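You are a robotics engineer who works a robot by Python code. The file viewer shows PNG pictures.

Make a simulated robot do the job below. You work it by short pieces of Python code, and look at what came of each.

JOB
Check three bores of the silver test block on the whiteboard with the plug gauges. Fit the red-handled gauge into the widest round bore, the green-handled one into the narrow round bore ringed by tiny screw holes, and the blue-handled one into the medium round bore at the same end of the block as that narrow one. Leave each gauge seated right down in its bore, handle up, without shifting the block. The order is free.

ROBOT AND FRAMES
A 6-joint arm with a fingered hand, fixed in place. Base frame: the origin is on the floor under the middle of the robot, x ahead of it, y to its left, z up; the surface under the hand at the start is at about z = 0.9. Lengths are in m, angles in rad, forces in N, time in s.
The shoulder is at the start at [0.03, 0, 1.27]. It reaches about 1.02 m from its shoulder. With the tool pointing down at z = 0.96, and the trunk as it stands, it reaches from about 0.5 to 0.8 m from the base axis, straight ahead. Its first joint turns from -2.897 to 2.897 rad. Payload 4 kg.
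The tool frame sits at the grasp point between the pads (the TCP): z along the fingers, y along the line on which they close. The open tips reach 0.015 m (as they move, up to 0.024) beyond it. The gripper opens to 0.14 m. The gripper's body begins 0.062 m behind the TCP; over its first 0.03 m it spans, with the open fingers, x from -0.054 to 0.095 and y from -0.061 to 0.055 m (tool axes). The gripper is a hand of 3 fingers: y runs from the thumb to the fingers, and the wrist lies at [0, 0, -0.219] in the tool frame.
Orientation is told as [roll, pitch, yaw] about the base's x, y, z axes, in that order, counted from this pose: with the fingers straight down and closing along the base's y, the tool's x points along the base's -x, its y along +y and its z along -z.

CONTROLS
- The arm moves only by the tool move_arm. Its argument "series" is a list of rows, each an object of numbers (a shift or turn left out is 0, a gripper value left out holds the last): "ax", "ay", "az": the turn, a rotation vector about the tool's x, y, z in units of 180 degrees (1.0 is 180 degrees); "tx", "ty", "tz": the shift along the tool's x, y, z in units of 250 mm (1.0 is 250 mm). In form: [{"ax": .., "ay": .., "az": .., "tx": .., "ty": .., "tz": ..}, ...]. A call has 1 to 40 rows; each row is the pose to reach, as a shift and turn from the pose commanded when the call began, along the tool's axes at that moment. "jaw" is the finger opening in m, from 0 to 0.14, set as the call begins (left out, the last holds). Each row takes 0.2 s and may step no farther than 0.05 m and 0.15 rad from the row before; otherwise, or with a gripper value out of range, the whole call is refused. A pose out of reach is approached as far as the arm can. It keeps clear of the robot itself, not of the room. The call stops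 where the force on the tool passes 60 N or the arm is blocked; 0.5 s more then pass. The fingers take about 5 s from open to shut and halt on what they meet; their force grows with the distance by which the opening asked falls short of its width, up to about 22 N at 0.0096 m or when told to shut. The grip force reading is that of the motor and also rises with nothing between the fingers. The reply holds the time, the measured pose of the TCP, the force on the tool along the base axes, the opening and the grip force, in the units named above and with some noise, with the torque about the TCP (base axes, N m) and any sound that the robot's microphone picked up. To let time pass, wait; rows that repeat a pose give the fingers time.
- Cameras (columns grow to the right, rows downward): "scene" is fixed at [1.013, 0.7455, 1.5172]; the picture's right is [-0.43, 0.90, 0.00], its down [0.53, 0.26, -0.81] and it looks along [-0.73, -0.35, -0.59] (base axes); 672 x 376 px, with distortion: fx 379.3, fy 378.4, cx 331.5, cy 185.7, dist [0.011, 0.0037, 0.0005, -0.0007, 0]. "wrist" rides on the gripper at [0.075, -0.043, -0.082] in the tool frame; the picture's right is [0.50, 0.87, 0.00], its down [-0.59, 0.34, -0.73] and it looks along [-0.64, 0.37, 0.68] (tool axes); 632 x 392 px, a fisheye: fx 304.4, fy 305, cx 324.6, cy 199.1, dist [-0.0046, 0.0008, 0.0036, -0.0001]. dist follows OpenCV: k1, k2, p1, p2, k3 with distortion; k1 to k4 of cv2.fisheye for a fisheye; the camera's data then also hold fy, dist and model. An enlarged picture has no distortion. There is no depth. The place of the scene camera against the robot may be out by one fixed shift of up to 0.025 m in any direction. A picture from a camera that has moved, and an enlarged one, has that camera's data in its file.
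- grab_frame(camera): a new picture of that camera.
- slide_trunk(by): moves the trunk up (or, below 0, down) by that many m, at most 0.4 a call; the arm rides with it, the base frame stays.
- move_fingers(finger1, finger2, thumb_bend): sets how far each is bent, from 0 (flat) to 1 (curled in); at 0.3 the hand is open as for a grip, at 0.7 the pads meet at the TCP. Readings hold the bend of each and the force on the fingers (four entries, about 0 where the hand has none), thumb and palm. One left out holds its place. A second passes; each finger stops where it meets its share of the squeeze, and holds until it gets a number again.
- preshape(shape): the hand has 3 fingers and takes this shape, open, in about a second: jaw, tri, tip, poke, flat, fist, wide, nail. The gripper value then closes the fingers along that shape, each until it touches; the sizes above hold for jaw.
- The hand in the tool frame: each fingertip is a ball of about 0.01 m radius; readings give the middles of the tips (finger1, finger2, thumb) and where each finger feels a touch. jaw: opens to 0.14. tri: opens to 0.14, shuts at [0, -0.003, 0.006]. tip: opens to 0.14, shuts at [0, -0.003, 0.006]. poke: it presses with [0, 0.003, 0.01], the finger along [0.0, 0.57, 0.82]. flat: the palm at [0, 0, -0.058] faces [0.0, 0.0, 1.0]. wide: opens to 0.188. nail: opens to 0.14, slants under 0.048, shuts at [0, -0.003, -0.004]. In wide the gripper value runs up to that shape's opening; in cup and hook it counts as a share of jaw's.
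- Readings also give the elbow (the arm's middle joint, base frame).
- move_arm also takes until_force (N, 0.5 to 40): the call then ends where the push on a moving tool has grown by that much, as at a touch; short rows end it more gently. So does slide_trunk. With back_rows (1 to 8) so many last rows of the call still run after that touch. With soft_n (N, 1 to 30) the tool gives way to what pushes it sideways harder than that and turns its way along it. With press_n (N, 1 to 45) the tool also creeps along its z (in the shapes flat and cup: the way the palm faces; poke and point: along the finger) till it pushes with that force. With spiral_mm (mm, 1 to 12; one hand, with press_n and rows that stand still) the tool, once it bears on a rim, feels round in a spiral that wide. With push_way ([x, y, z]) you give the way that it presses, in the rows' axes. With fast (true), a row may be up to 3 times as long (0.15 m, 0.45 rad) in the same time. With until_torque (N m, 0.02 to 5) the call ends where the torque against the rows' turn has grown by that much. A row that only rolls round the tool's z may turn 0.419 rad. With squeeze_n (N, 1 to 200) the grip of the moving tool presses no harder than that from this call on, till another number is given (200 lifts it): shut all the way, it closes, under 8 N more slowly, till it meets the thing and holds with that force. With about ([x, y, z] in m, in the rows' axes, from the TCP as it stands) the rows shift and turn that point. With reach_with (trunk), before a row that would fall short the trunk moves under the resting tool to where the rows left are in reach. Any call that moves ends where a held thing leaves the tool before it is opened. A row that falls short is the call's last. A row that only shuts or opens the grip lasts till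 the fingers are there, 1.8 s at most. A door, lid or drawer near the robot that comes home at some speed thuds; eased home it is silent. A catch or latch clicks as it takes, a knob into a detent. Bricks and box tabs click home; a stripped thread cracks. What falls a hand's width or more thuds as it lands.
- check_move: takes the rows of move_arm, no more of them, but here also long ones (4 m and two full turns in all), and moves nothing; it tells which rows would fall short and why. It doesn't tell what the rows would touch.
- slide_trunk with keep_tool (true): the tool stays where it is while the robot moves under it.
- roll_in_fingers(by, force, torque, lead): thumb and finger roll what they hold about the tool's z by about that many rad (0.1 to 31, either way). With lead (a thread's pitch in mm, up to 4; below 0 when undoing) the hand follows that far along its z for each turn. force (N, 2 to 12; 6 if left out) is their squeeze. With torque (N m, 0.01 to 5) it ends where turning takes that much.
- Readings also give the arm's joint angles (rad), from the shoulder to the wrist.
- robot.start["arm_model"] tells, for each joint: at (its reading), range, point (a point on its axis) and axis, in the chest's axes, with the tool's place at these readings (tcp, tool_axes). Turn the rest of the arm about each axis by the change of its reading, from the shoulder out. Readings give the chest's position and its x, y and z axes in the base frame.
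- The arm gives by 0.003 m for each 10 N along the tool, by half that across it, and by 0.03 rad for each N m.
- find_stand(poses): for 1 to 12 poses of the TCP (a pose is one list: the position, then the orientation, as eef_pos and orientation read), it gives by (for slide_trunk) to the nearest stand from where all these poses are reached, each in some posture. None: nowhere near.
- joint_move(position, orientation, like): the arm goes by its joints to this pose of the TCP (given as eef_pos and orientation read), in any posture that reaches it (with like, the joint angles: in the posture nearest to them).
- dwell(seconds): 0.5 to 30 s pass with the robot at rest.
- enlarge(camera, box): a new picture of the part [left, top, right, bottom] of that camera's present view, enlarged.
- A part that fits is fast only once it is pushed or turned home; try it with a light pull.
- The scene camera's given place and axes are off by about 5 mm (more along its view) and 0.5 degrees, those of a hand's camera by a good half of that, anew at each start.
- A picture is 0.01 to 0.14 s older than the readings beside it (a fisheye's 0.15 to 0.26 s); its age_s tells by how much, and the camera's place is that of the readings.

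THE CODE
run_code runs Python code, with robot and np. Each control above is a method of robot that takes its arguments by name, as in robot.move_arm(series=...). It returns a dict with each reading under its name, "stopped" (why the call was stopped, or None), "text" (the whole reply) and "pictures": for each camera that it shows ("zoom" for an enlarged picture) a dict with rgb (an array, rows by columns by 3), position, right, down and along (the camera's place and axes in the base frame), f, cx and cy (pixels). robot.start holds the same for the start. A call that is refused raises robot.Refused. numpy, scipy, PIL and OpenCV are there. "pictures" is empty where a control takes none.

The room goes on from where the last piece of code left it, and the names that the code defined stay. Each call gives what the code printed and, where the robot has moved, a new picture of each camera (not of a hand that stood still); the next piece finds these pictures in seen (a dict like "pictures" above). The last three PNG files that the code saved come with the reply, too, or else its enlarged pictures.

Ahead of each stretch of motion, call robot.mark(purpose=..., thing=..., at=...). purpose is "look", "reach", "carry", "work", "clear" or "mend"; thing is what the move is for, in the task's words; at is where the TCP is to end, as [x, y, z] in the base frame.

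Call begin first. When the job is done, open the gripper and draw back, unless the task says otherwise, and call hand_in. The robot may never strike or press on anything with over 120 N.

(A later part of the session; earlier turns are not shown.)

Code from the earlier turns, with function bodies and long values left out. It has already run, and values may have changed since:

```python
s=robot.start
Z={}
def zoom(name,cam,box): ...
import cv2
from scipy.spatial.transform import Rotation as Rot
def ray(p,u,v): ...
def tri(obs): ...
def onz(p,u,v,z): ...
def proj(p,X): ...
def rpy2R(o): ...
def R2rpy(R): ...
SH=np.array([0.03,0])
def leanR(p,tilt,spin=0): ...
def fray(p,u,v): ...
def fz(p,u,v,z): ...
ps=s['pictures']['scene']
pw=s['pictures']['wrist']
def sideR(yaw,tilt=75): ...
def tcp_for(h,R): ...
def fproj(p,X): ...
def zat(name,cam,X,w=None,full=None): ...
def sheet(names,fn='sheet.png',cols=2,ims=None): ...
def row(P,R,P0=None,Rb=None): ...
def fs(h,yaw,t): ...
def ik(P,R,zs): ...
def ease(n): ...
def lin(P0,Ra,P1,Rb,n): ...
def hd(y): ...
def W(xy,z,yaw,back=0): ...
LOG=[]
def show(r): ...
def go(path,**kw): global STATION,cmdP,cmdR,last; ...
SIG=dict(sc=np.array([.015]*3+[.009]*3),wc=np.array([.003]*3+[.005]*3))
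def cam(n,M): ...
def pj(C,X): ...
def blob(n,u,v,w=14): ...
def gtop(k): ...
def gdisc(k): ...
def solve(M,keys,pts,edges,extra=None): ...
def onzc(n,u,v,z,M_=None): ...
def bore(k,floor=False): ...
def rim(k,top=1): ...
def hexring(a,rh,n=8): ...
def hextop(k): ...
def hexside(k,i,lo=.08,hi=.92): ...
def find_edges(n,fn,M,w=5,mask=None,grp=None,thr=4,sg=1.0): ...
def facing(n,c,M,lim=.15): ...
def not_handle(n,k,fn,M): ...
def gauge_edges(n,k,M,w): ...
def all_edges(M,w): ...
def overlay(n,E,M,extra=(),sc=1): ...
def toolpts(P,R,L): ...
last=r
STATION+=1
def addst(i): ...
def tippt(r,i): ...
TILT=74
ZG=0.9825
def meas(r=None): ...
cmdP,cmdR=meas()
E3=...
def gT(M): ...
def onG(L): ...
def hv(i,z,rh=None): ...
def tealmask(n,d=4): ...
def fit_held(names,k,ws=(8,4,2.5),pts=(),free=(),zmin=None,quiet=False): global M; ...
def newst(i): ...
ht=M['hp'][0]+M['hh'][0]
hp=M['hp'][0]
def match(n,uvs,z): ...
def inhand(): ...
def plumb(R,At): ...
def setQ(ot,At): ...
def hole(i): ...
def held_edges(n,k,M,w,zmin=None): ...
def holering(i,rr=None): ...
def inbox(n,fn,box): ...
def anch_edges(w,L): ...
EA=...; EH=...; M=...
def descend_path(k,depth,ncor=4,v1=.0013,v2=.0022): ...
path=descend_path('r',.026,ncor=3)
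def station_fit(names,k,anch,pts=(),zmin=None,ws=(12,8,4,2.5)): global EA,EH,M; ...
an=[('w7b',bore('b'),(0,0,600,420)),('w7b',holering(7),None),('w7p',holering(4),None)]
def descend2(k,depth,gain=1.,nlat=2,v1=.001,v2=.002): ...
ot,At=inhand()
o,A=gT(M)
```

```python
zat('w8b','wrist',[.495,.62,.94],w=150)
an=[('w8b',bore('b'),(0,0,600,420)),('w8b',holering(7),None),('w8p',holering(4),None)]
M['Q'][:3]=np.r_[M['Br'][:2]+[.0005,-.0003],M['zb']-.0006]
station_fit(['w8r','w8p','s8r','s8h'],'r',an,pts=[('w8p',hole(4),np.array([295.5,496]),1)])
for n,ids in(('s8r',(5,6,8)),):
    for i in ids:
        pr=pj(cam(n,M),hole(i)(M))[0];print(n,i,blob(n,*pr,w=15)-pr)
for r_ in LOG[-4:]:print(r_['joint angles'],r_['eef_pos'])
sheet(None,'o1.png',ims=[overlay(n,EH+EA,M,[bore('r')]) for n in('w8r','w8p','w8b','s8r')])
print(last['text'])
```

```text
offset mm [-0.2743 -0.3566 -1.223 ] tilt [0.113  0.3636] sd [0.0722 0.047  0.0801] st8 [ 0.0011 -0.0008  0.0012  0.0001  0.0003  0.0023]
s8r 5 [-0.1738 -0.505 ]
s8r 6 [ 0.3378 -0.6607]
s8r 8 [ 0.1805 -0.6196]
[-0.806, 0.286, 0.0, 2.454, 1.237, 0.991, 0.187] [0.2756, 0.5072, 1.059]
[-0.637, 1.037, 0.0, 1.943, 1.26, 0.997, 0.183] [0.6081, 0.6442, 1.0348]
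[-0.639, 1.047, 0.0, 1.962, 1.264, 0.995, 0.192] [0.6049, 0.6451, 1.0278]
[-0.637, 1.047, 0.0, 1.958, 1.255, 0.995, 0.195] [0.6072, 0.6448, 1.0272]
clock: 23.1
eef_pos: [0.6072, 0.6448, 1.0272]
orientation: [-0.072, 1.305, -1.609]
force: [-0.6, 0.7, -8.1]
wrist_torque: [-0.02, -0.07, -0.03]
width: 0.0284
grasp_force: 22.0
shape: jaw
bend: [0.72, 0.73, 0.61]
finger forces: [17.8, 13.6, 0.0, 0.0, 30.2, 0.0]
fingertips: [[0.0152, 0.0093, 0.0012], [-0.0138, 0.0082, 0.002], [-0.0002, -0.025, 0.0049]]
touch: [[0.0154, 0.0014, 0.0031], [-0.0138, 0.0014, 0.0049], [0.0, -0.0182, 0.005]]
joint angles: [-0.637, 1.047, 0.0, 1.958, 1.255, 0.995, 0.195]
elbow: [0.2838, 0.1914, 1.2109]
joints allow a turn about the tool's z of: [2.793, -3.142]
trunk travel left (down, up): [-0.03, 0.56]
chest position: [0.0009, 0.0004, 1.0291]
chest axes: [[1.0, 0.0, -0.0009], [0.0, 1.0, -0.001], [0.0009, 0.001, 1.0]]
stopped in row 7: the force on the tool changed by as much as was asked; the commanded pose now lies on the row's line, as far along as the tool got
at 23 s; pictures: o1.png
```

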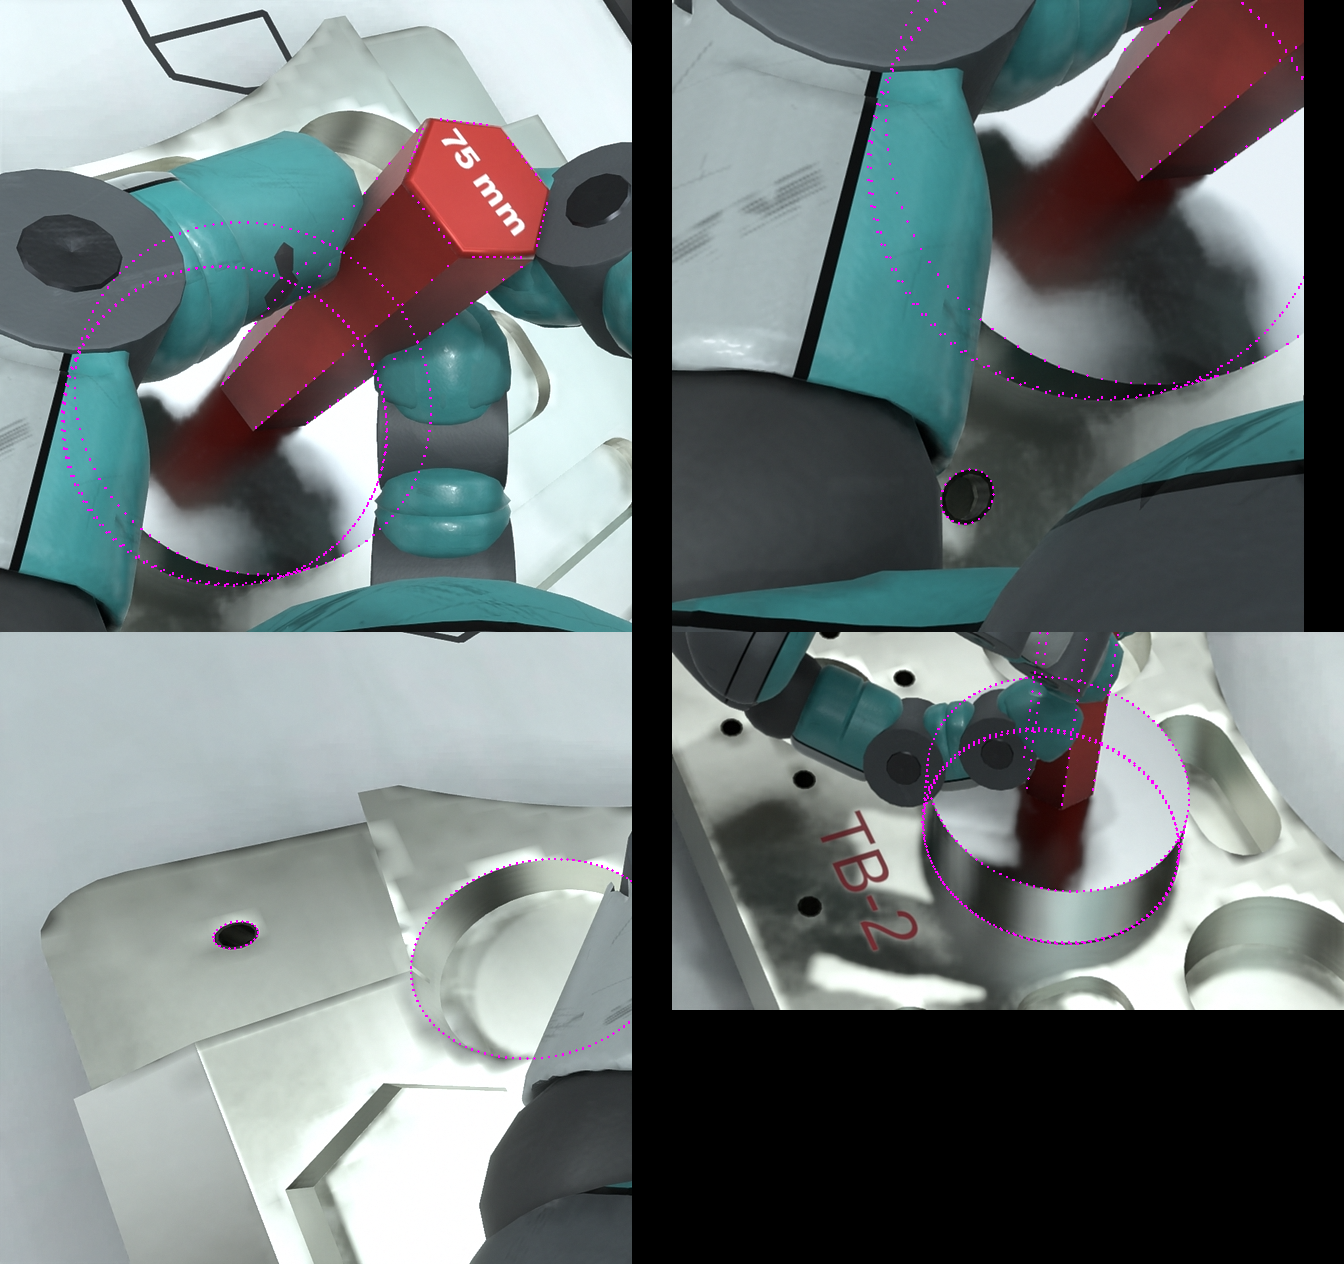

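```python
def down_way(): return [float(x) for x in cmdR.T@np.array([0,0,-1.])]
ot,At=inhand()
r=go([(cmdP,cmdR)]*4,press_n=7,spiral_mm=2,push_way=down_way())
print(r['text'].split('chest axes')[1])
setQ(ot,At);print('pred offset',M['Q'][:3]-np.r_[M['Br'][:2],M['zb']])
o,A=gT(M)
zat('w9r','wrist',o+[0,0,.06],w=220);zat('w9p','wrist',o+[-.01,-.03,0.02],w=140);zat('s9r','scene',o+[0,0,.03],w=112);zat('s9h','scene',o+[0,0,.06],w=140)
sheet(['w9r','w9p','s9r','s9h'])
```

```text
{'stopped': 'stopped in row 4: it sank and bears again, or is held from two sides; the commanded pose is now the measured one', 'clock': 29.8, 'eef_pos': [0.6063, 0.6456, 1.005], 'orientation': [-0.047, 1.312, -1.57], 'force': [0.4, 0.7, -3.7], 'wrist_torque': [0.0, -0.08, -0.03], 'width': 0.0282, 'grasp_force': 22.2, 'bend': [0.72, 0.73, 0.61], 'finger forces': [16.8, 14.9, 0.0, 0.1, 30.4, 0.0], 'fingertips': [[0.0152, 0.0093, 0.0012], [-0.0138, 0.0082, 0.002], [-0.0002, -0.025, 0.0049]], 'chest position': [0.0007, 0.0002, 1.0291]}
{'mean force': [0.18, 0.54, -6.11], 'touch': [[0.0149, 0.002, 0.0032], [-0.0137, 0.0014, 0.0044], [-0.0001, -0.0177, 0.0038]], "joints allow a turn about the tool's z of": [2.793, -3.142], 'the tool went since the first touch': [0.0001, 0.0003, -0.0221], 'stopped in row 4': 'it sank and bears again, or is held from two sides; the commanded pose is now the measured one'}
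err [-0.0009  0.0008 -0.0222] [ 0.0069 -0.0066  0.0149]
: [[1.0, 0.0001, -0.0006], [-0.0001, 1.0, -0.0007], [0.0006, 0.0007, 1.0]]
stopped in row 4: it sank and bears again, or is held from two sides; the commanded pose is now the measured one
pred offset [-0.0006  0.0009 -0.0235]
at 30 s; pictures: scene, wrist, sheet.png
```

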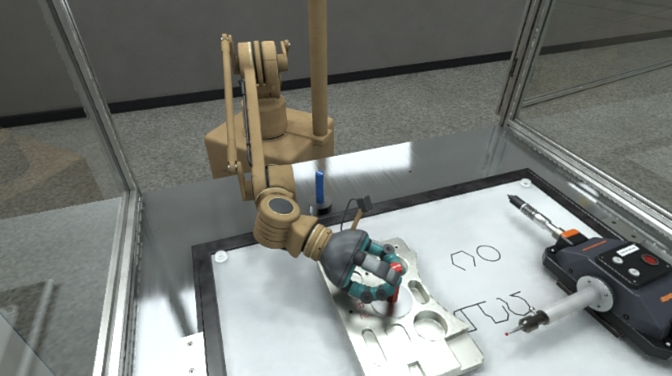

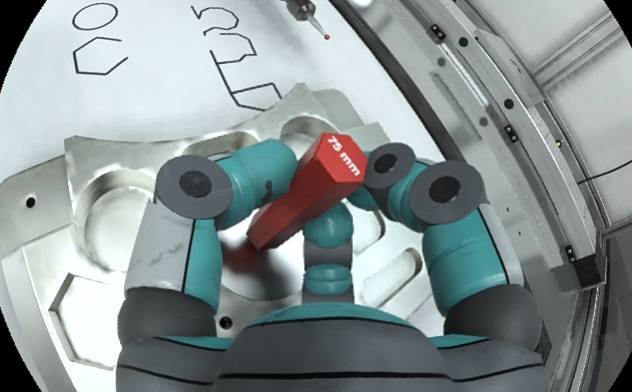

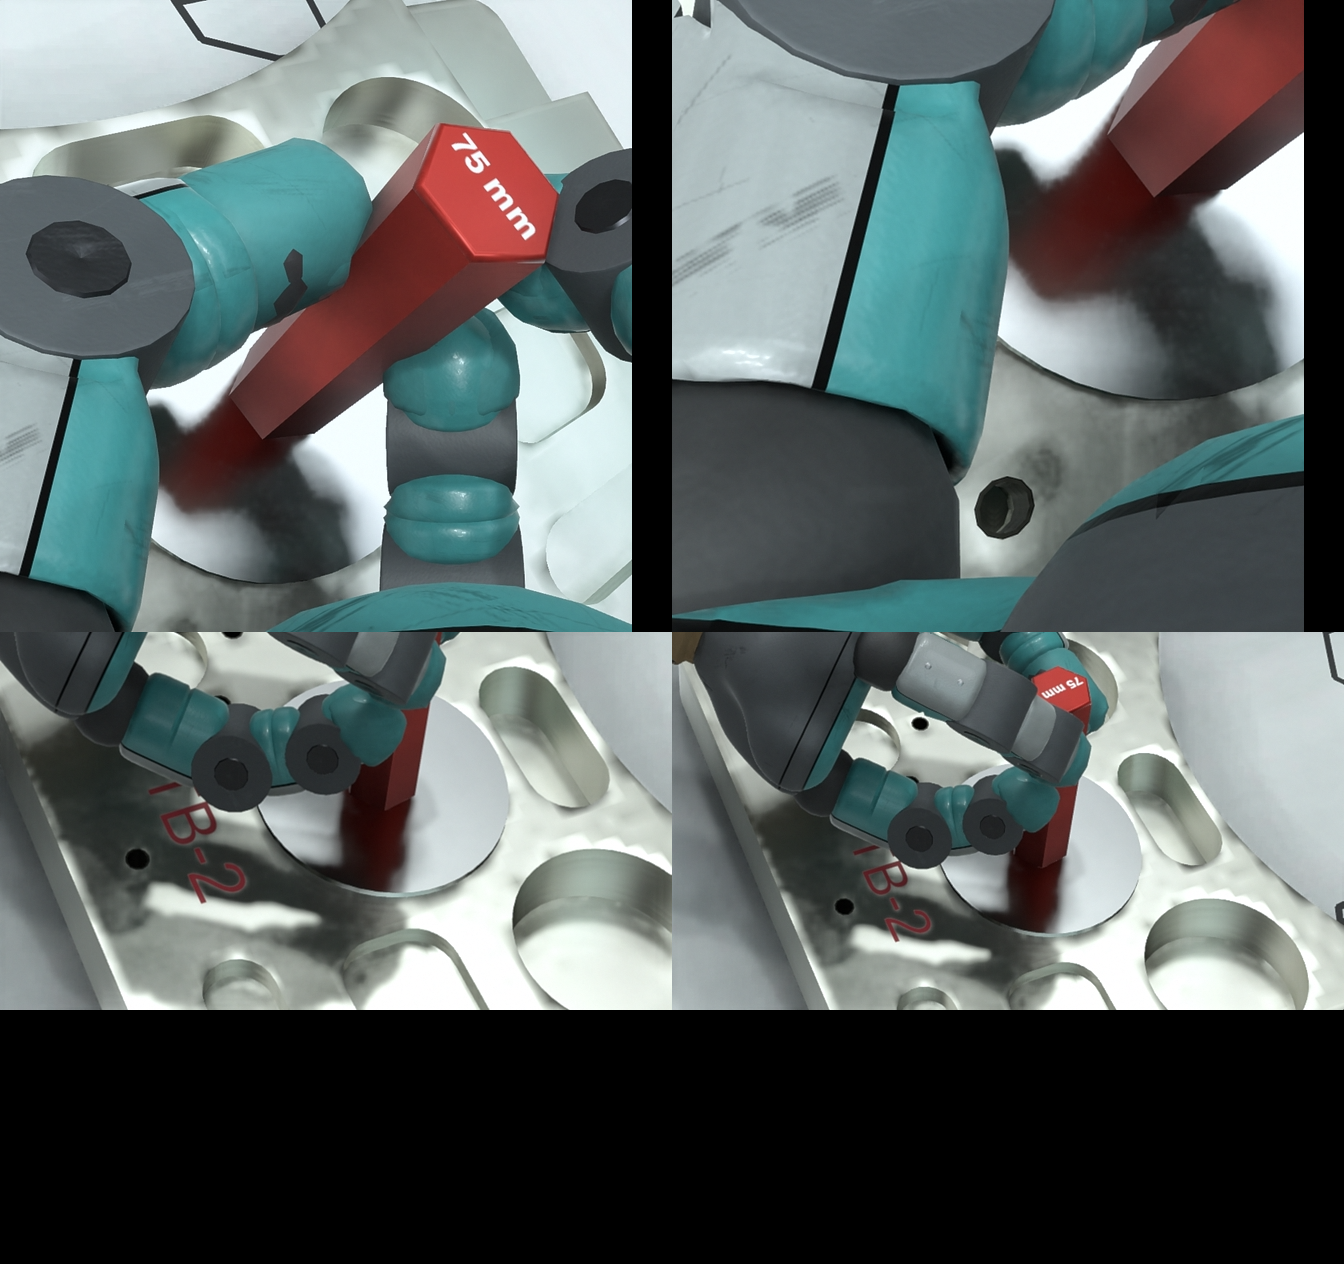

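```python
zat('w9b','wrist',[.495,.62,.94],w=150)
an=[('w9b',bore('b'),(0,0,600,440)),('w9b',holering(7),None),('w9p',holering(4),None)]
M['Q'][:2]=M['Br'][:2]
station_fit(['w9r','w9p','s9r','s9h'],'r',an,pts=[('w9p',hole(4),np.array([332,507.5]),1)],zmin=M['zb'][0])
print('plug top over block mm',1e3*(M['Q'][2]+M['hp']-M['zb']))
for k,ns in dict(r=['sB','sC','w0B','w1B'],b=['sA','w0B','w1B','w7b'],g=['sA','w0B','w1B']).items():
    for n in ns:
        N=dict(M)
        for w in (4,2.5):
            e=find_edges(n,bore(k,True),N,w,mask=~facing(n,np.r_[M['B'+k][:2],.94],M,-.6),thr=2)
            N,sd,_=solve(N,['D'+k],[],[e])
        print(k,n,len(e[2]),1e3*N['D'+k])
a=Z['w2r']['rgb'][400:560,130:370];b=Z['w0r']['rgb'][30:150,160:340]
sheet(None,'o1.png',cols=1,ims=[cv2.resize(a,None,fx=4,fy=4,interpolation=cv2.INTER_CUBIC),cv2.resize(b,None,fx=5,fy=5,interpolation=cv2.INTER_CUBIC)])
```

```text
offset mm [  0.0672  -0.0414 -23.6325] tilt [-0.0232  0.0005] sd [0.0774 0.0568 0.0811] st9 [ 0.0003 -0.0007  0.0019 -0.0008  0.0014  0.0023]
plug top over block mm [2.0987]
r sB 34 [22.7913]
r sC 33 [23.0099]
r w0B 35 [22.8539]
r w1B 32 [22.9128]
b sA 28 [23.0329]
b w0B 33 [22.8872]
b w1B 36 [22.9696]
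b w7b 31 [23.0273]
g sA 24 [7.9407]
g w0B 35 [7.8432]
g w1B 34 [7.9722]
at 30 s; pictures: o1.png
```

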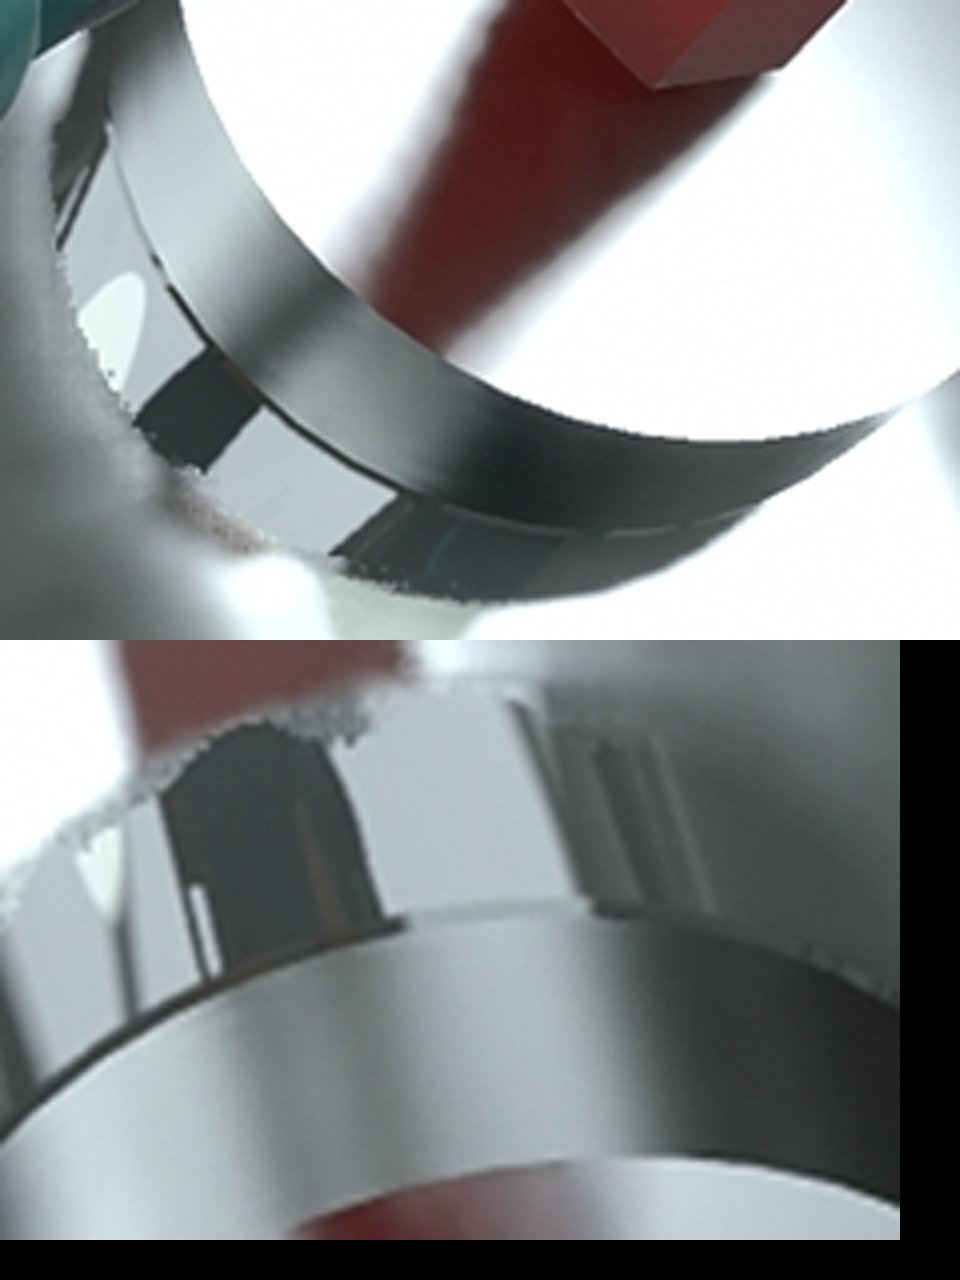

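```python
from scipy.interpolate import CubicSpline,PchipInterpolator
M['Dr'][:]=.023;M['Db'][:]=.023;M['Dg'][:]=.008
def spline(Ps,Ra,Rb,n,r0=0.,r1=1.,wt=None):
    Ps=np.array(Ps,float);d=np.linalg.norm(np.diff(Ps,axis=0),axis=1)**.7
    if wt is not None:d=d*np.array(wt)
    t=np.r_[0,np.cumsum(d)];t/=t[-1];S_=PchipInterpolator(t,Ps);rv=Rot.from_matrix(Ra.T@Rb).as_rotvec();out=[]
    tt=np.arange(1,n+1)/n
    for u in .5*tt+.5*tt*tt*(3-2*tt):
        v=np.clip((u-r0)/(r1-r0),0,1);v=v*v*(3-2*v);out.append((S_(u),Ra@Rot.from_rotvec(rv*v).as_matrix()))
    return out
def spheres(P,R,w):
    r=w/2+.01;L=[]
    for a in (30,150,270):
        e=np.array([np.cos(np.radians(a)),np.sin(np.radians(a)),0]);kn=.05+(r-.025)*.6
        J=[e*.043+[0,0,-.06],e*kn+[0,0,-.028],e*(r+.011)+[0,0,-.004],e*r+[0,0,.006]]
        for i in range(3):
            for u in (0,.5):L.append((P+R@(J[i]*(1-u)+J[i+1]*u),.014 if i<2 or u==0 else .012,'f%d'%a))
        L.append((P+R@J[3],.0107,'tip%d'%a))
    for a in range(0,360,20):
        for z in(-.07,-.085):L.append((P+R@np.array([.043*np.cos(np.radians(a)),.043*np.sin(np.radians(a)),z]),.013,'palm'))
    for z in np.arange(.10,.2,.02):L.append((P-R[:,2]*z,.043,'neck'))
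    wv=P-.219*R[:,2];e=np.r_[wv[:2]-SH,0];e/=np.linalg.norm(e)
    for u in(0,.05,.1):L.append((wv-e*u,.06,'wrist'))
    L.append((P+R@np.array([.08,-.045,-.085]),.025,'cam'))
    return L
def clear(path,w,obst):
    for nm,(xy,zt,zp,Rp) in obst.items():
        best=(9,)
        for i,(P,R) in enumerate(path):
            for c,r,t in spheres(P,R,w[i] if hasattr(w,'__len__') else w):
                h=np.linalg.norm(c[:2]-xy);d=min(np.hypot(max(h-.0105,0),max(c[2]-zt,0)),np.hypot(max(h-Rp,0),max(c[2]-zp,0)))-r
                if d<best[0]:best=(round(d,4),i,t)
        print(nm,best)
    print('wall',min(((c[:2]-[.51,-.085])@[-.707,.707]-r) for P,R in path for c,r,t in spheres(P,R,.05)))
def ontable(k):return(M['G'+k][:2],1.01,.925,M['R'+k][0])
def inbore(k):z=M['zb'][0]-M['D'+k][0];return(M['B'+k][:2],z+.11,z+.025,M['R'+k][0])
print('wall pts',fz(ps,140,192,.9),fz(ps,130,376,.9),fz(ps,105,376,.93))
yg=93.5;Rg=sideR(yg,TILT);Pg=tcp_for([*M['Gg'][:2],ZG],Rg)
P0=cmdP
pathA=[(P0,cmdR)]*4+spline([P0,P0+[.002,-.022,.028],[.585,.56,1.09],[.49,.37,1.105],Pg-.022*hd(yg)+[.004,0,.075],Pg-.018*hd(yg)+[.002,0,.015],Pg],cmdR,Rg,26,.15,.7,wt=[1.3,1,1,1,1.2,1.5])
clear(pathA[4:],.052,dict(r=inbore('r'),g=ontable('g'),b=ontable('b')))
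print(max(np.linalg.norm(pathA[i+1][0]-pathA[i][0]) for i in range(len(pathA)-1)))
print(robot.check_move(series=[row(*p) for p in pathA])['text'])
```

```text
wall pts [ 0.5042 -0.0684  0.9   ] [0.8693 0.3133 0.9   ] [0.8926 0.2996 0.93  ]
r (np.float64(0.0052), 0, 'tip150')
g (np.float64(0.0044), 24, 'tip30')
b (np.float64(0.069), 25, 'tip270')
wall 0.0824394862890084
0.03754297002098363
every row is in reach
fingertips at the last pose, as now bent (base frame): [[0.463, 0.316, 0.996], [0.463, 0.308, 0.968], [0.429, 0.313, 0.981]]
at 30 s; pictures: scene, wrist
```

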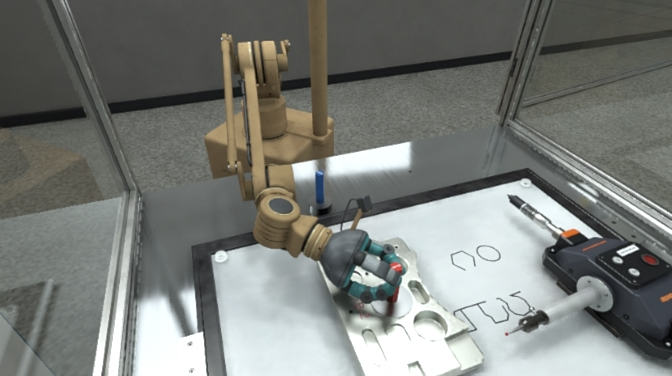

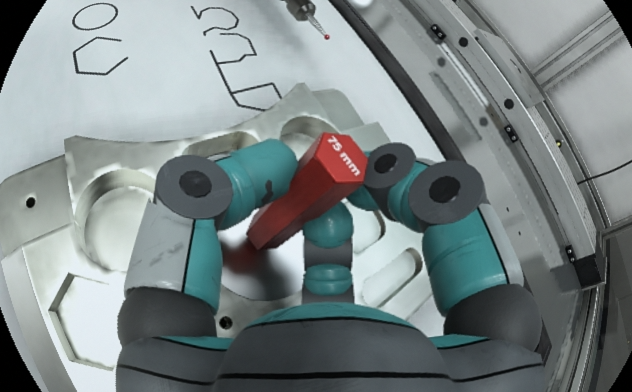

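```python
P0=cmdP.copy();Pe=P0+[0,-.06,.07]
robot.mark(purpose='clear',thing='red-handled gauge',at=[float(x) for x in Pe])
r=go([(cmdP,cmdR)],jaw=0.05)
if r['width']>.046 and r['stopped'] is None:
    r=go(spline([P0,P0+[.002,-.02,.026],Pe],cmdR,cmdR,7))
```

```text
{'stopped': None, 'clock': 32.6, 'eef_pos': [0.6074, 0.6453, 1.0042], 'orientation': [-0.053, 1.312, -1.574], 'force': [0.3, 0.5, -0.8], 'wrist_torque': [-0.05, -0.01, -0.03], 'width': 0.0501, 'grasp_force': 0.0, 'bend': [0.55, 0.56, 0.56], 'finger forces': [0.1, 0.0, 0.0, 0.0, 0.0, 0.1], 'fingertips': [[0.0313, 0.018, 0.0061], [-0.0308, 0.0185, 0.0054], [0.0003, -0.035, 0.0055]], 'chest position': [0.001, -0.0003, 1.0291]}
{'mean force': [0.78, 0.11, -0.6], "joints allow a turn about the tool's z of": [2.793, -3.142]}
err [ 0.0011 -0.0003 -0.0008] [0.     0.0015 0.0018]
{'stopped': None, 'clock': 34.5, 'eef_pos': [0.6069, 0.5841, 1.0741], 'orientation': [-0.052, 1.313, -1.57], 'force': [0.0, 0.4, -0.7], 'wrist_torque': [0.0, -0.02, 0.0], 'width': 0.0501, 'grasp_force': 0.0, 'bend': [0.55, 0.56, 0.56], 'finger forces': [0.0, 0.0, 0.0, 0.0, 0.0, 0.1], 'fingertips': [[0.0313, 0.018, 0.0061], [-0.0308, 0.0185, 0.0054], [0.0003, -0.035, 0.0055]], 'chest position': [0.001, -0.0002, 1.0291]}
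{"joints allow a turn about the tool's z of": [2.793, -3.142]}
err [ 0.0006 -0.0015 -0.0009] [0.001  0.0013 0.0048]
at 34 s; pictures: scene, wrist
```

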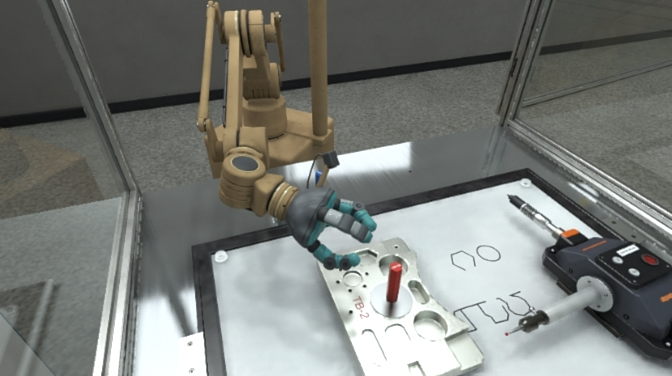

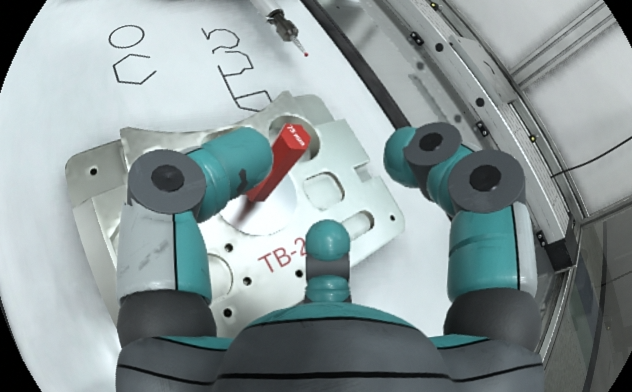

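```python
zat('wAg','wrist',[.61,.575,.943],w=120);zat('wAb','wrist',[.47,.615,.935],w=110);zat('sAg','scene',[.585,.60,.95]);STA=STATION
def blockshift(n,ids=(0,1,2,3,4,5,6,8)):
    for i in ids:
        pr=pj(cam(n,M),hole(i)(M))[0]
        if 16<pr[0]<655 and 16<pr[1]<361:print(i,(blob(n,*pr,w=15)-pr).round(1),end='; ')
    print()
blockshift('sAg')
robot.mark(purpose='reach',thing='green-handled gauge',at=[float(x) for x in Pg])
pathA=spline([cmdP,[.49,.37,1.105],Pg-.022*hd(yg)+[.004,0,.075],Pg-.018*hd(yg)+[.002,0,.015],Pg],cmdR,Rg,21,0,.6,wt=[1,1,1.2,1.5])
clear(pathA,.056,dict(r=inbore('r'),g=ontable('g'),b=ontable('b')))
print(max(np.linalg.norm(pathA[i+1][0]-pathA[i][0]) for i in range(len(pathA)-1)))
sheet(None,'o1.png',ims=[overlay(n,[],M,[bore('g')]+[holering(i) for i in range(9)]) for n in('wAg','wAb','sAg')])
```

```text
0 [2.8 8.6]; 1 [ 1.7 -3.9]; 2 [-5.8  2.2]; 3 [ 0.1 -0.3]; 4 [ 0.3 -0.4]; 5 [-0.2 -0.4]; 6 [ 0.  -0.5]; 8 [-0.   0.2]; 
r (np.float64(0.0618), 0, 'tip150')
g (np.float64(0.0057), 20, 'tip150')
b (np.float64(0.0685), 20, 'tip270')
wall 0.08242782598363188
0.03087328009244212
at 34 s; pictures: o1.png
```

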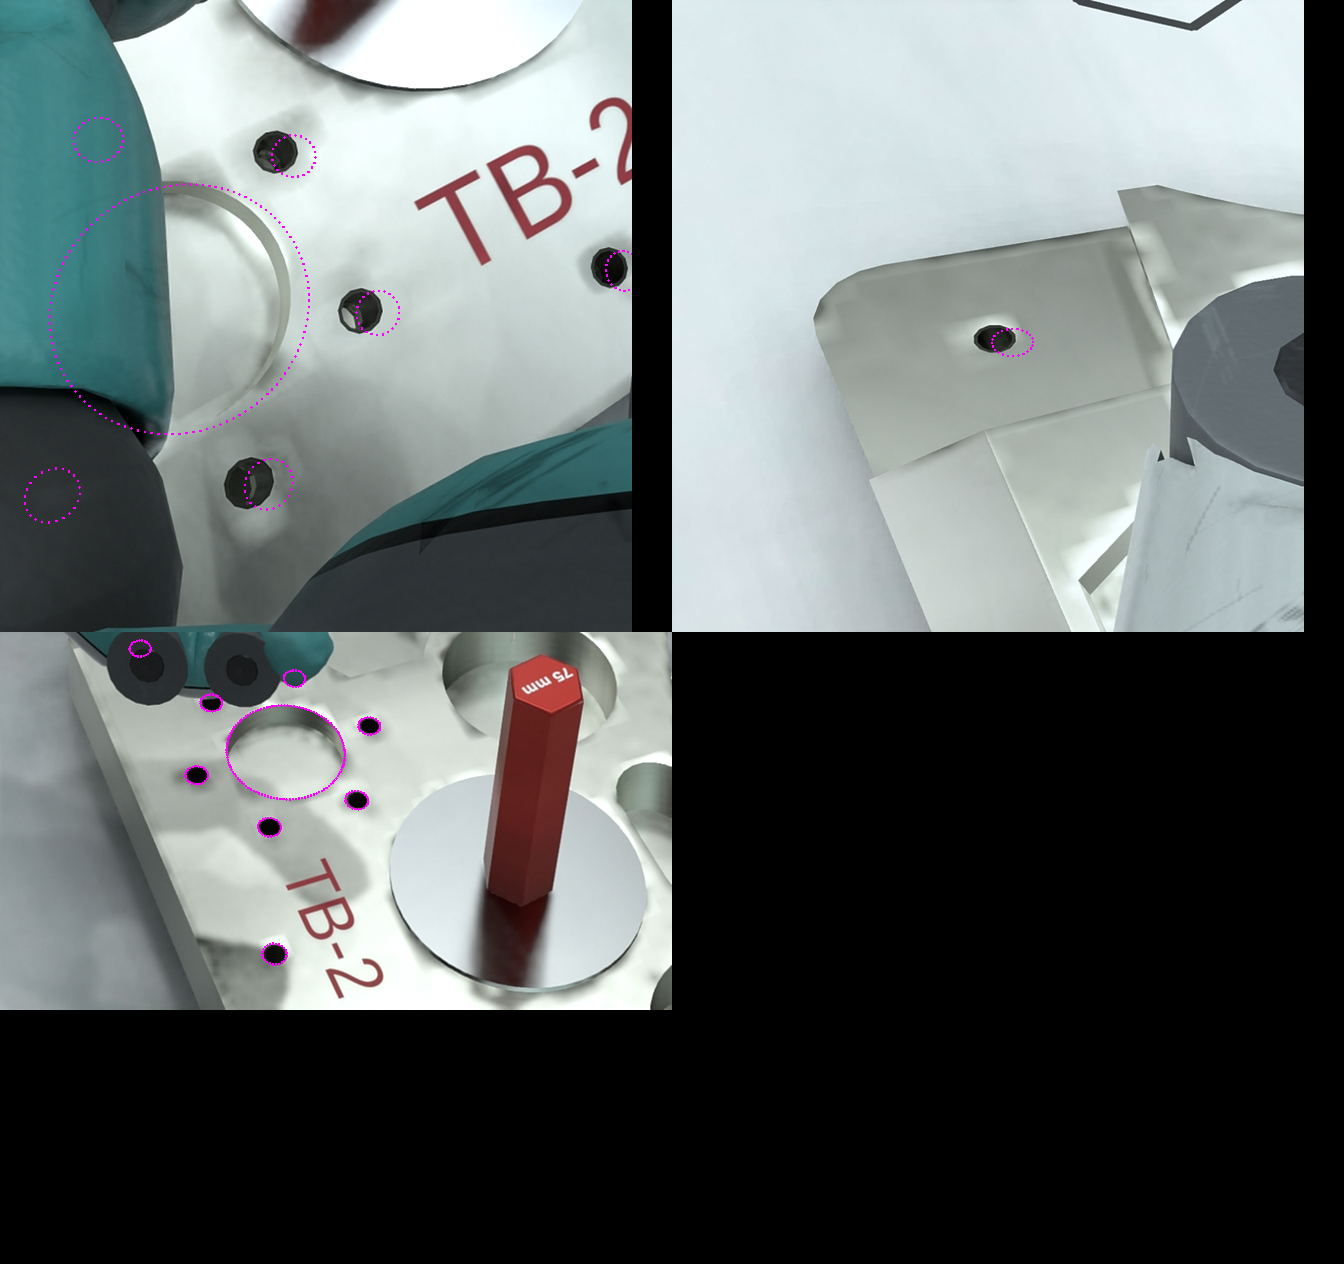

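```python
r=go(pathA,jaw=0.056)
def pregrasp_fit(k,tag):
    global M,E3
    g=gdisc(k)(M);zat('w'+tag,'wrist',g+[0,0,.04],w=220);zat('s'+tag,'scene',g+[0,-.01,.04],w=130);st=newst(STATION);SIG[st]=np.array([.002]*6)
    sheet(None,'o1.png',ims=[overlay(n,[],M,[rim(k),hextop(k)]) for n in('w'+tag,'s'+tag)])
    print(pj(cam('w'+tag,M),[gtop(k)(M),gdisc(k)(M)]))
pregrasp_fit('g','Bg')
```

```text
{'stopped': None, 'clock': 39.3, 'eef_pos': [0.4559, 0.3091, 0.9821], 'orientation': [0.0, 1.293, -1.508], 'force': [-0.1, -0.2, 0.1], 'wrist_torque': [-0.01, -0.02, 0.01], 'width': 0.0557, 'grasp_force': 0.0, 'bend': [0.54, 0.54, 0.54], 'finger forces': [0.1, 0.0, 0.0, 0.0, 0.0, 0.1], 'fingertips': [[0.0331, 0.0188, 0.0056], [-0.0336, 0.0193, 0.0044], [0.0001, -0.0394, 0.0061]], 'chest position': [0.0008, -0.0004, 1.0291]}
{"joints allow a turn about the tool's z of": [2.967, -2.967]}
err [ 0.0022 -0.0007 -0.0021] [0.0015 0.0001 0.0017]
[[484.9332 195.7411]
 [262.6558 402.1796]]
at 39 s; pictures: scene, wrist, o1.png
```

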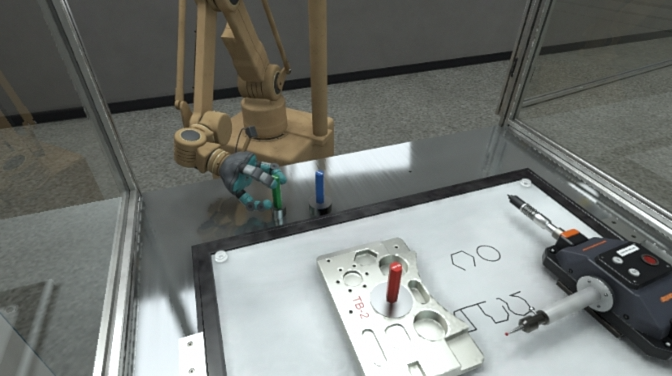

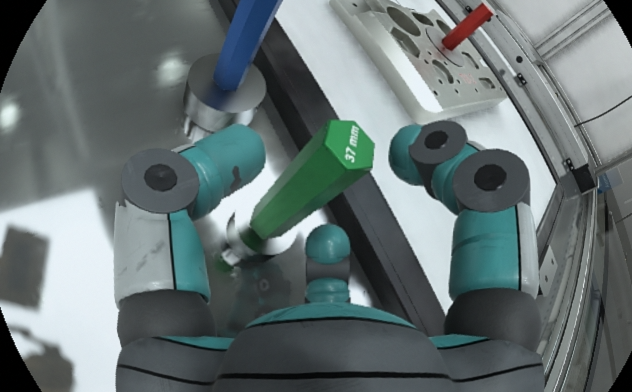

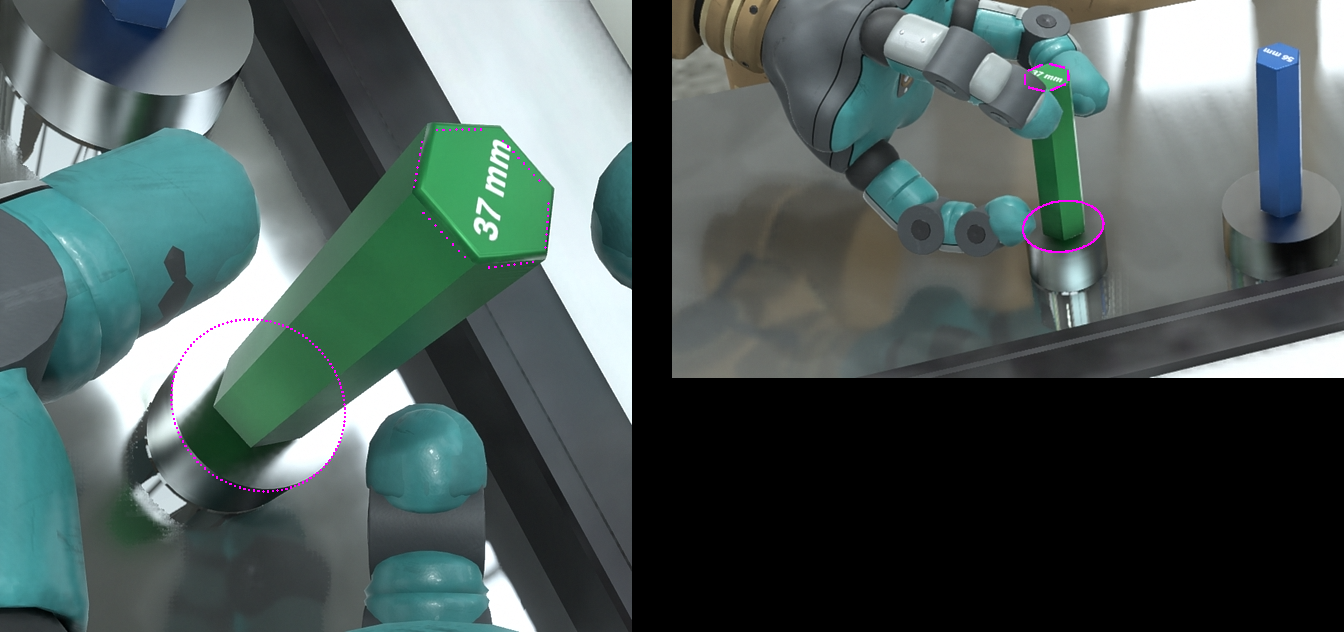

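```python
CAMT=np.array([.0753,-.0428,-.0817]);CAMA=rpy2R(s['orientation']).T@np.stack([pw['right'],pw['down'],pw['along']],1)
def tool_from_cam(n):
    o,A,_,_=cam(n,M);A0=A@Rot.from_rotvec(-M['wc'][3:]).as_matrix();o0=o-A0@M['wc'][:3];R=A0@CAMA.T;return o0-R@CAMT,R
def handle_in_tool(n,k,top,gi=True):
    global M
    st='st%d'%Z[n]['st']
    if top is not None: M,_,_=solve(M,[st],[(n,gtop(k),np.array(top,float),.5),(n,gdisc(k),pj(cam(n,M),gdisc(k)(M))[0],4)],[])
    for w in (8,4,2.5):
        E3=[e for e in gauge_edges(n,k,M,w) if len(e[2])];xy=M['G'+k][:2].copy()
        M,_,_=solve(M,[st,'G'+k],[],E3,extra=lambda N:(N['G'+k][:2]-xy)*1e5)
    P,R=tool_from_cam(n);print(n,'handle in tool',R.T@(np.r_[M['G'+k][:2],ZG]-P),'hex',np.degrees(M['G'+k][2]),'tcp',P);return P,R
handle_in_tool('w3r','r',None)
P,R=handle_in_tool('wBg','g',(487,189))
zat('wBb','wrist',gdisc('b')(M)+[0,0,.02],w=150);
```

```text
w3r handle in tool [ 0.0002 -0.0054  0.0066] hex 41.28749044685394 tcp [0.2749 0.5058 0.9841]
wBg handle in tool [ 0.0035 -0.0078  0.0055] hex 31.497839027126044 tcp [0.4552 0.3095 0.9806]
at 39 s; pictures: 274_zoom.png
```

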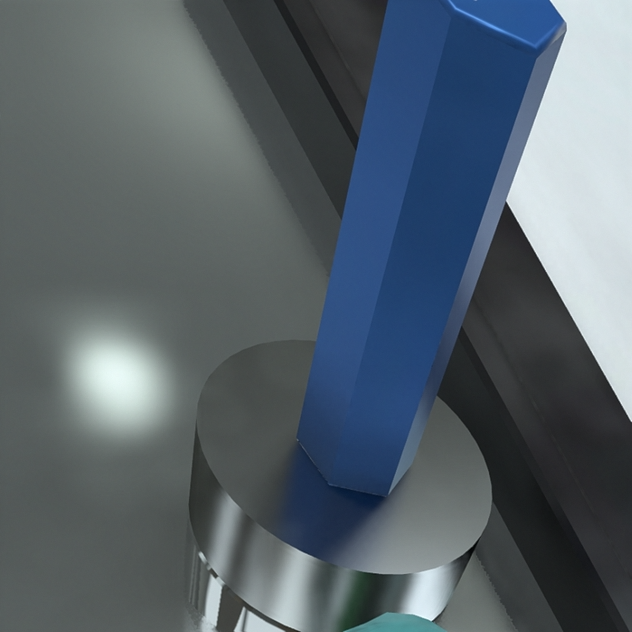

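```python
d1=cmdR@np.array([0,-.001,0])+.0005*hd(yg)
r=go([(cmdP+d1+hd(yg)*a,cmdR) for a in(0,0,0,0,.0005,.001,.0015,.0015)],jaw=0.0)
if r['stopped'] is None and r['grasp_force']>15 and .02<r['width']<.034 and min(r['finger forces'][:2])>5:
    robot.mark(purpose='carry',thing='green-handled gauge',at=[float(x) for x in tcp_for([*M['Bg'][:2],ZG+.032],Rg)])
    r=go(lin(cmdP,cmdR,cmdP+[0,0,.07],cmdR,7))
    P,R=meas();g=gdisc('g')(M)+[0,0,.07]
    zat('wCg','wrist',g+[0,0,.035],w=220);zat('sCg','scene',g+[0,0,.025],w=112)
    M['Q']=np.array([*M['Gg'][:2],.969,0,0,M['Gg'][2]-.1])
    print(pj(cam('wCg',M),onG([hv(i,ht) for i in range(6)]+[hv(i,hp) for i in range(6)])(M)).round().tolist(),pj(cam('sCg',M),onG([[0,0,hp]])(M)))
    sheet(['wCg','sCg'])
```

```text
{'stopped': None, 'clock': 41.4, 'eef_pos': [0.4534, 0.312, 0.9834], 'orientation': [0.001, 1.293, -1.504], 'force': [0.4, 1.2, 0.1], 'wrist_torque': [-0.01, -0.04, 0.0], 'width': 0.0245, 'grasp_force': 21.8, 'bend': [0.71, 0.74, 0.62], 'finger forces': [14.9, 16.7, 0.1, 0.0, 31.1, 0.0], 'fingertips': [[0.0113, 0.0078, 0.0055], [-0.0122, 0.0072, 0.0], [-0.0004, -0.0267, 0.0055]], 'chest position': [0.0009, -0.0004, 1.0291]}
{'touch': [[0.0114, -0.0009, 0.0059], [-0.0109, -0.0012, 0.0093], [0.0001, -0.02, 0.0052]], "joints allow a turn about the tool's z of": [2.967, -2.967]}
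err [ 0.0008  0.0002 -0.0008] [ 0.0015 -0.0002  0.0047]
{'stopped': None, 'clock': 43.3, 'eef_pos': [0.454, 0.3109, 1.0518], 'orientation': [0.001, 1.291, -1.506], 'force': [0.3, -0.2, -2.5], 'wrist_torque': [-0.02, -0.03, 0.02], 'width': 0.0256, 'grasp_force': 21.3, 'bend': [0.71, 0.74, 0.61], 'finger forces': [18.6, 12.4, 0.0, 0.1, 31.1, 0.0], 'fingertips': [[0.0113, 0.0078, 0.0055], [-0.0122, 0.0072, 0.0], [-0.0002, -0.0258, 0.0061]], 'chest position': [0.0009, -0.0004, 1.0291]}
{'touch': [[0.0123, -0.001, 0.0059], [-0.0113, -0.0012, 0.0092], [0.0, -0.0198, 0.0056]], "joints allow a turn about the tool's z of": [2.967, -2.967]}
err [ 0.0014 -0.0009 -0.0024] [-0.0005 -0.0003  0.0027]
[[565.0, 192.0], [515.0, 126.0], [445.0, 117.0], [422.0, 180.0], [478.0, 255.0], [550.0, 257.0], [323.0, 381.0], [293.0, 341.0], [244.0, 343.0], [223.0, 388.0], [256.0, 431.0], [306.0, 426.0]] [[378.5347 198.9931]]
at 43 s; pictures: scene, wrist, sheet.png
```

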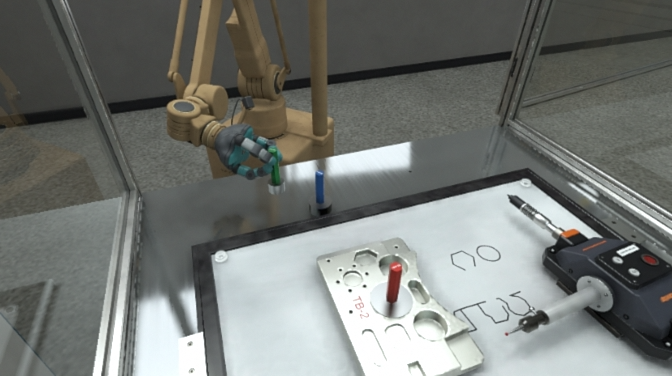

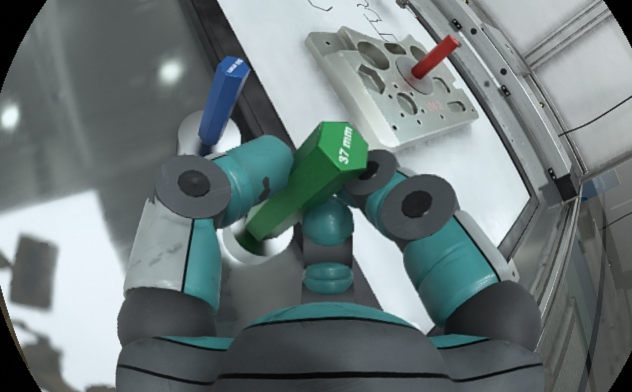

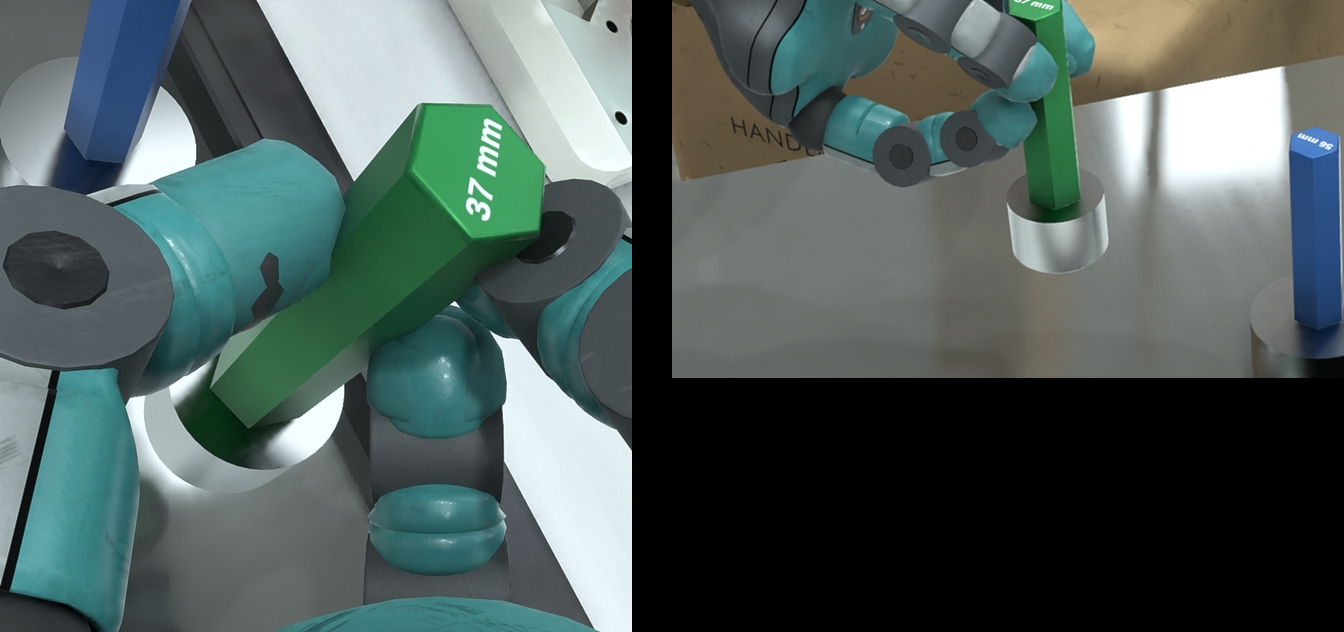

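```python
def vp(n,d,z): return [(n,onG(hv(i,z)),np.array(uv,float),1.5) for i,uv in d.items()]
pts=vp('wCg',{0:(546,168),1:(491,104),2:(419,103),3:(407,170),4:(469,243),5:(540,236)},ht)+vp('wCg',{3:(210,387),4:(248,428)},hp)+[('sCg',onG([0,0,hp]),np.array([384,195.]),1)]
EH=fit_held(['wCg','sCg'],'g',pts=pts,free=[newst(STATION)],ws=(5,3,2.5))
P,R=tool_from_cam('wCg');o,A=gT(M);print(P,'bottom in tool',R.T@(o-P),'axis',R.T@A[:,2])
sheet(None,'o1.png',ims=[overlay(n,EH,M) for n in('wCg','sCg')])
```

```text
Q [ 0.4438  0.315   0.9695 -0.0052  0.0002  0.5746] tilt deg [-0.2974  0.0108] sd [0.0004 0.0003 0.0004 0.0019 0.0013 0.006 ]
st14 [-0.0002 -0.      0.0013  0.0003  0.0001  0.0002]
[0.4537 0.3109 1.052 ] bottom in tool [-0.078  -0.0097  0.0273] axis [ 0.9626  0.0011 -0.271 ]
at 43 s; pictures: o1.png
```

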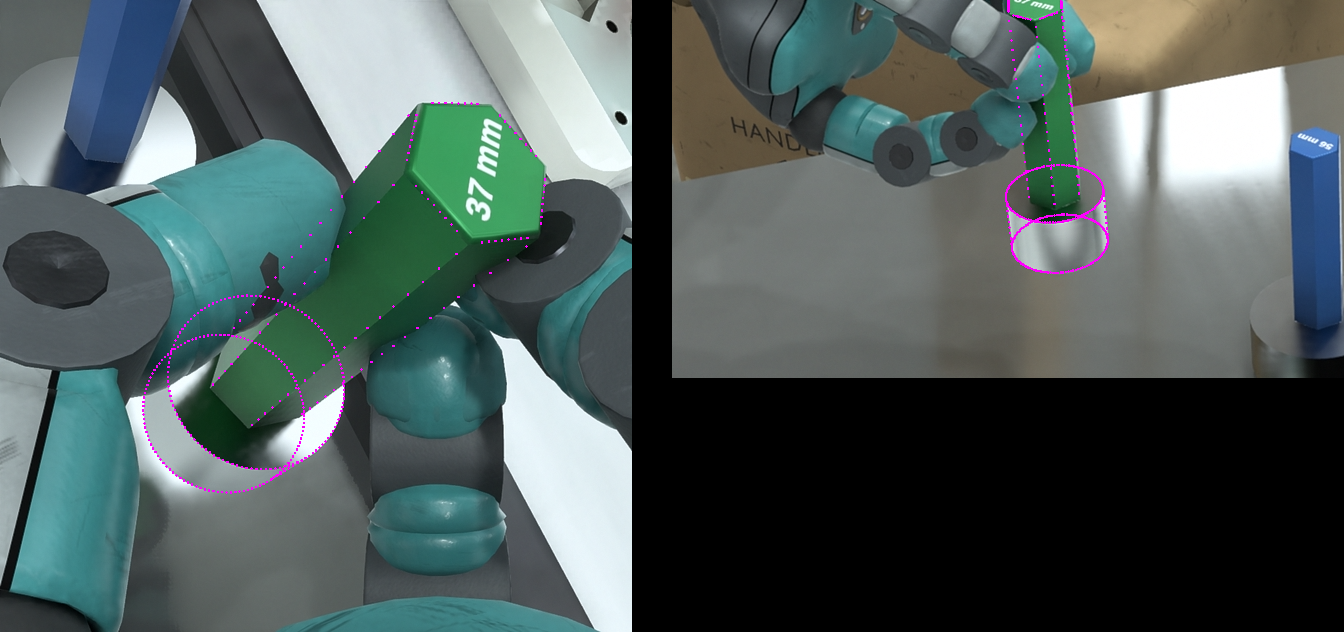

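```python
cmdP,cmdR=P.copy(),meas()[1]
def inhand2(P,R):
    o,A=gT(M);return R.T@(o-P),R.T@A
ot,At=inhand2(cmdP,cmdR)
Rt=plumb(cmdR,At);Pt=np.r_[M['Bg'][:2],M['zb']+.004]-Rt@ot
n=13;path=lin(cmdP,cmdR,Pt,Rt,n)
path=[(np.r_[P_[:2],cmdP[2]+(Pt[2]-cmdP[2])*uu**6],R_) for (P_,R_),uu in zip(path,ease(n))]
clear(path,.03,dict(r=inbore('r'),b=ontable('b')))
r=go(path)
setQ(ot,At);print('pred offset',M['Q'][:3]-np.r_[M['Bg'][:2],M['zb']])
def shots(t):
    o,A=gT(M)
    zat('w%sh'%t,'wrist',o+[0,0,.06],w=220);zat('w%sp'%t,'wrist',o+[0,-.012,0],w=130);zat('s%sp'%t,'scene',o+[0,0,.012],w=112);zat('s%sh'%t,'scene',o+[0,0,.06],w=140);zat('w%sb'%t,'wrist',[.495,.62,.94],w=150)
shots('D')
AL=[bore('g'),bore('b')]+[holering(i) for i in range(9)]
sheet(None,'o1.png',ims=[overlay(n,[],M,AL) for n in('wDp','wDb','sDp','sDh')])
```

```text
r (np.float64(0.0544), 12, 'tip30')
b (np.float64(0.0607), 3, 'f270')
wall 0.10299651798477574
{'stopped': None, 'clock': 46.5, 'eef_pos': [0.5949, 0.5639, 1.0301], 'orientation': [-0.011, 1.298, -1.515], 'force': [-0.3, -1.1, -2.1], 'wrist_torque': [-0.02, -0.02, 0.03], 'width': 0.0267, 'grasp_force': 21.7, 'bend': [0.71, 0.74, 0.61], 'finger forces': [19.6, 12.4, 0.0, 0.0, 32.2, 0.0], 'fingertips': [[0.0117, 0.0071, 0.006], [-0.013, 0.0071, 0.0004], [-0.0004, -0.0266, 0.0049]], 'chest position': [0.001, -0.0002, 1.0291]}
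{'touch': [[0.0121, 0.0005, 0.0053], [-0.0121, 0.0002, 0.009], [-0.0003, -0.0191, 0.0052]], "joints allow a turn about the tool's z of": [2.793, -3.142]}
err [0.0004 0.0011 0.0009] [0.0016 0.0039 0.0026]
pred offset [0.0001 0.0012 0.005 ]
at 46 s; pictures: scene, wrist, o1.png
```

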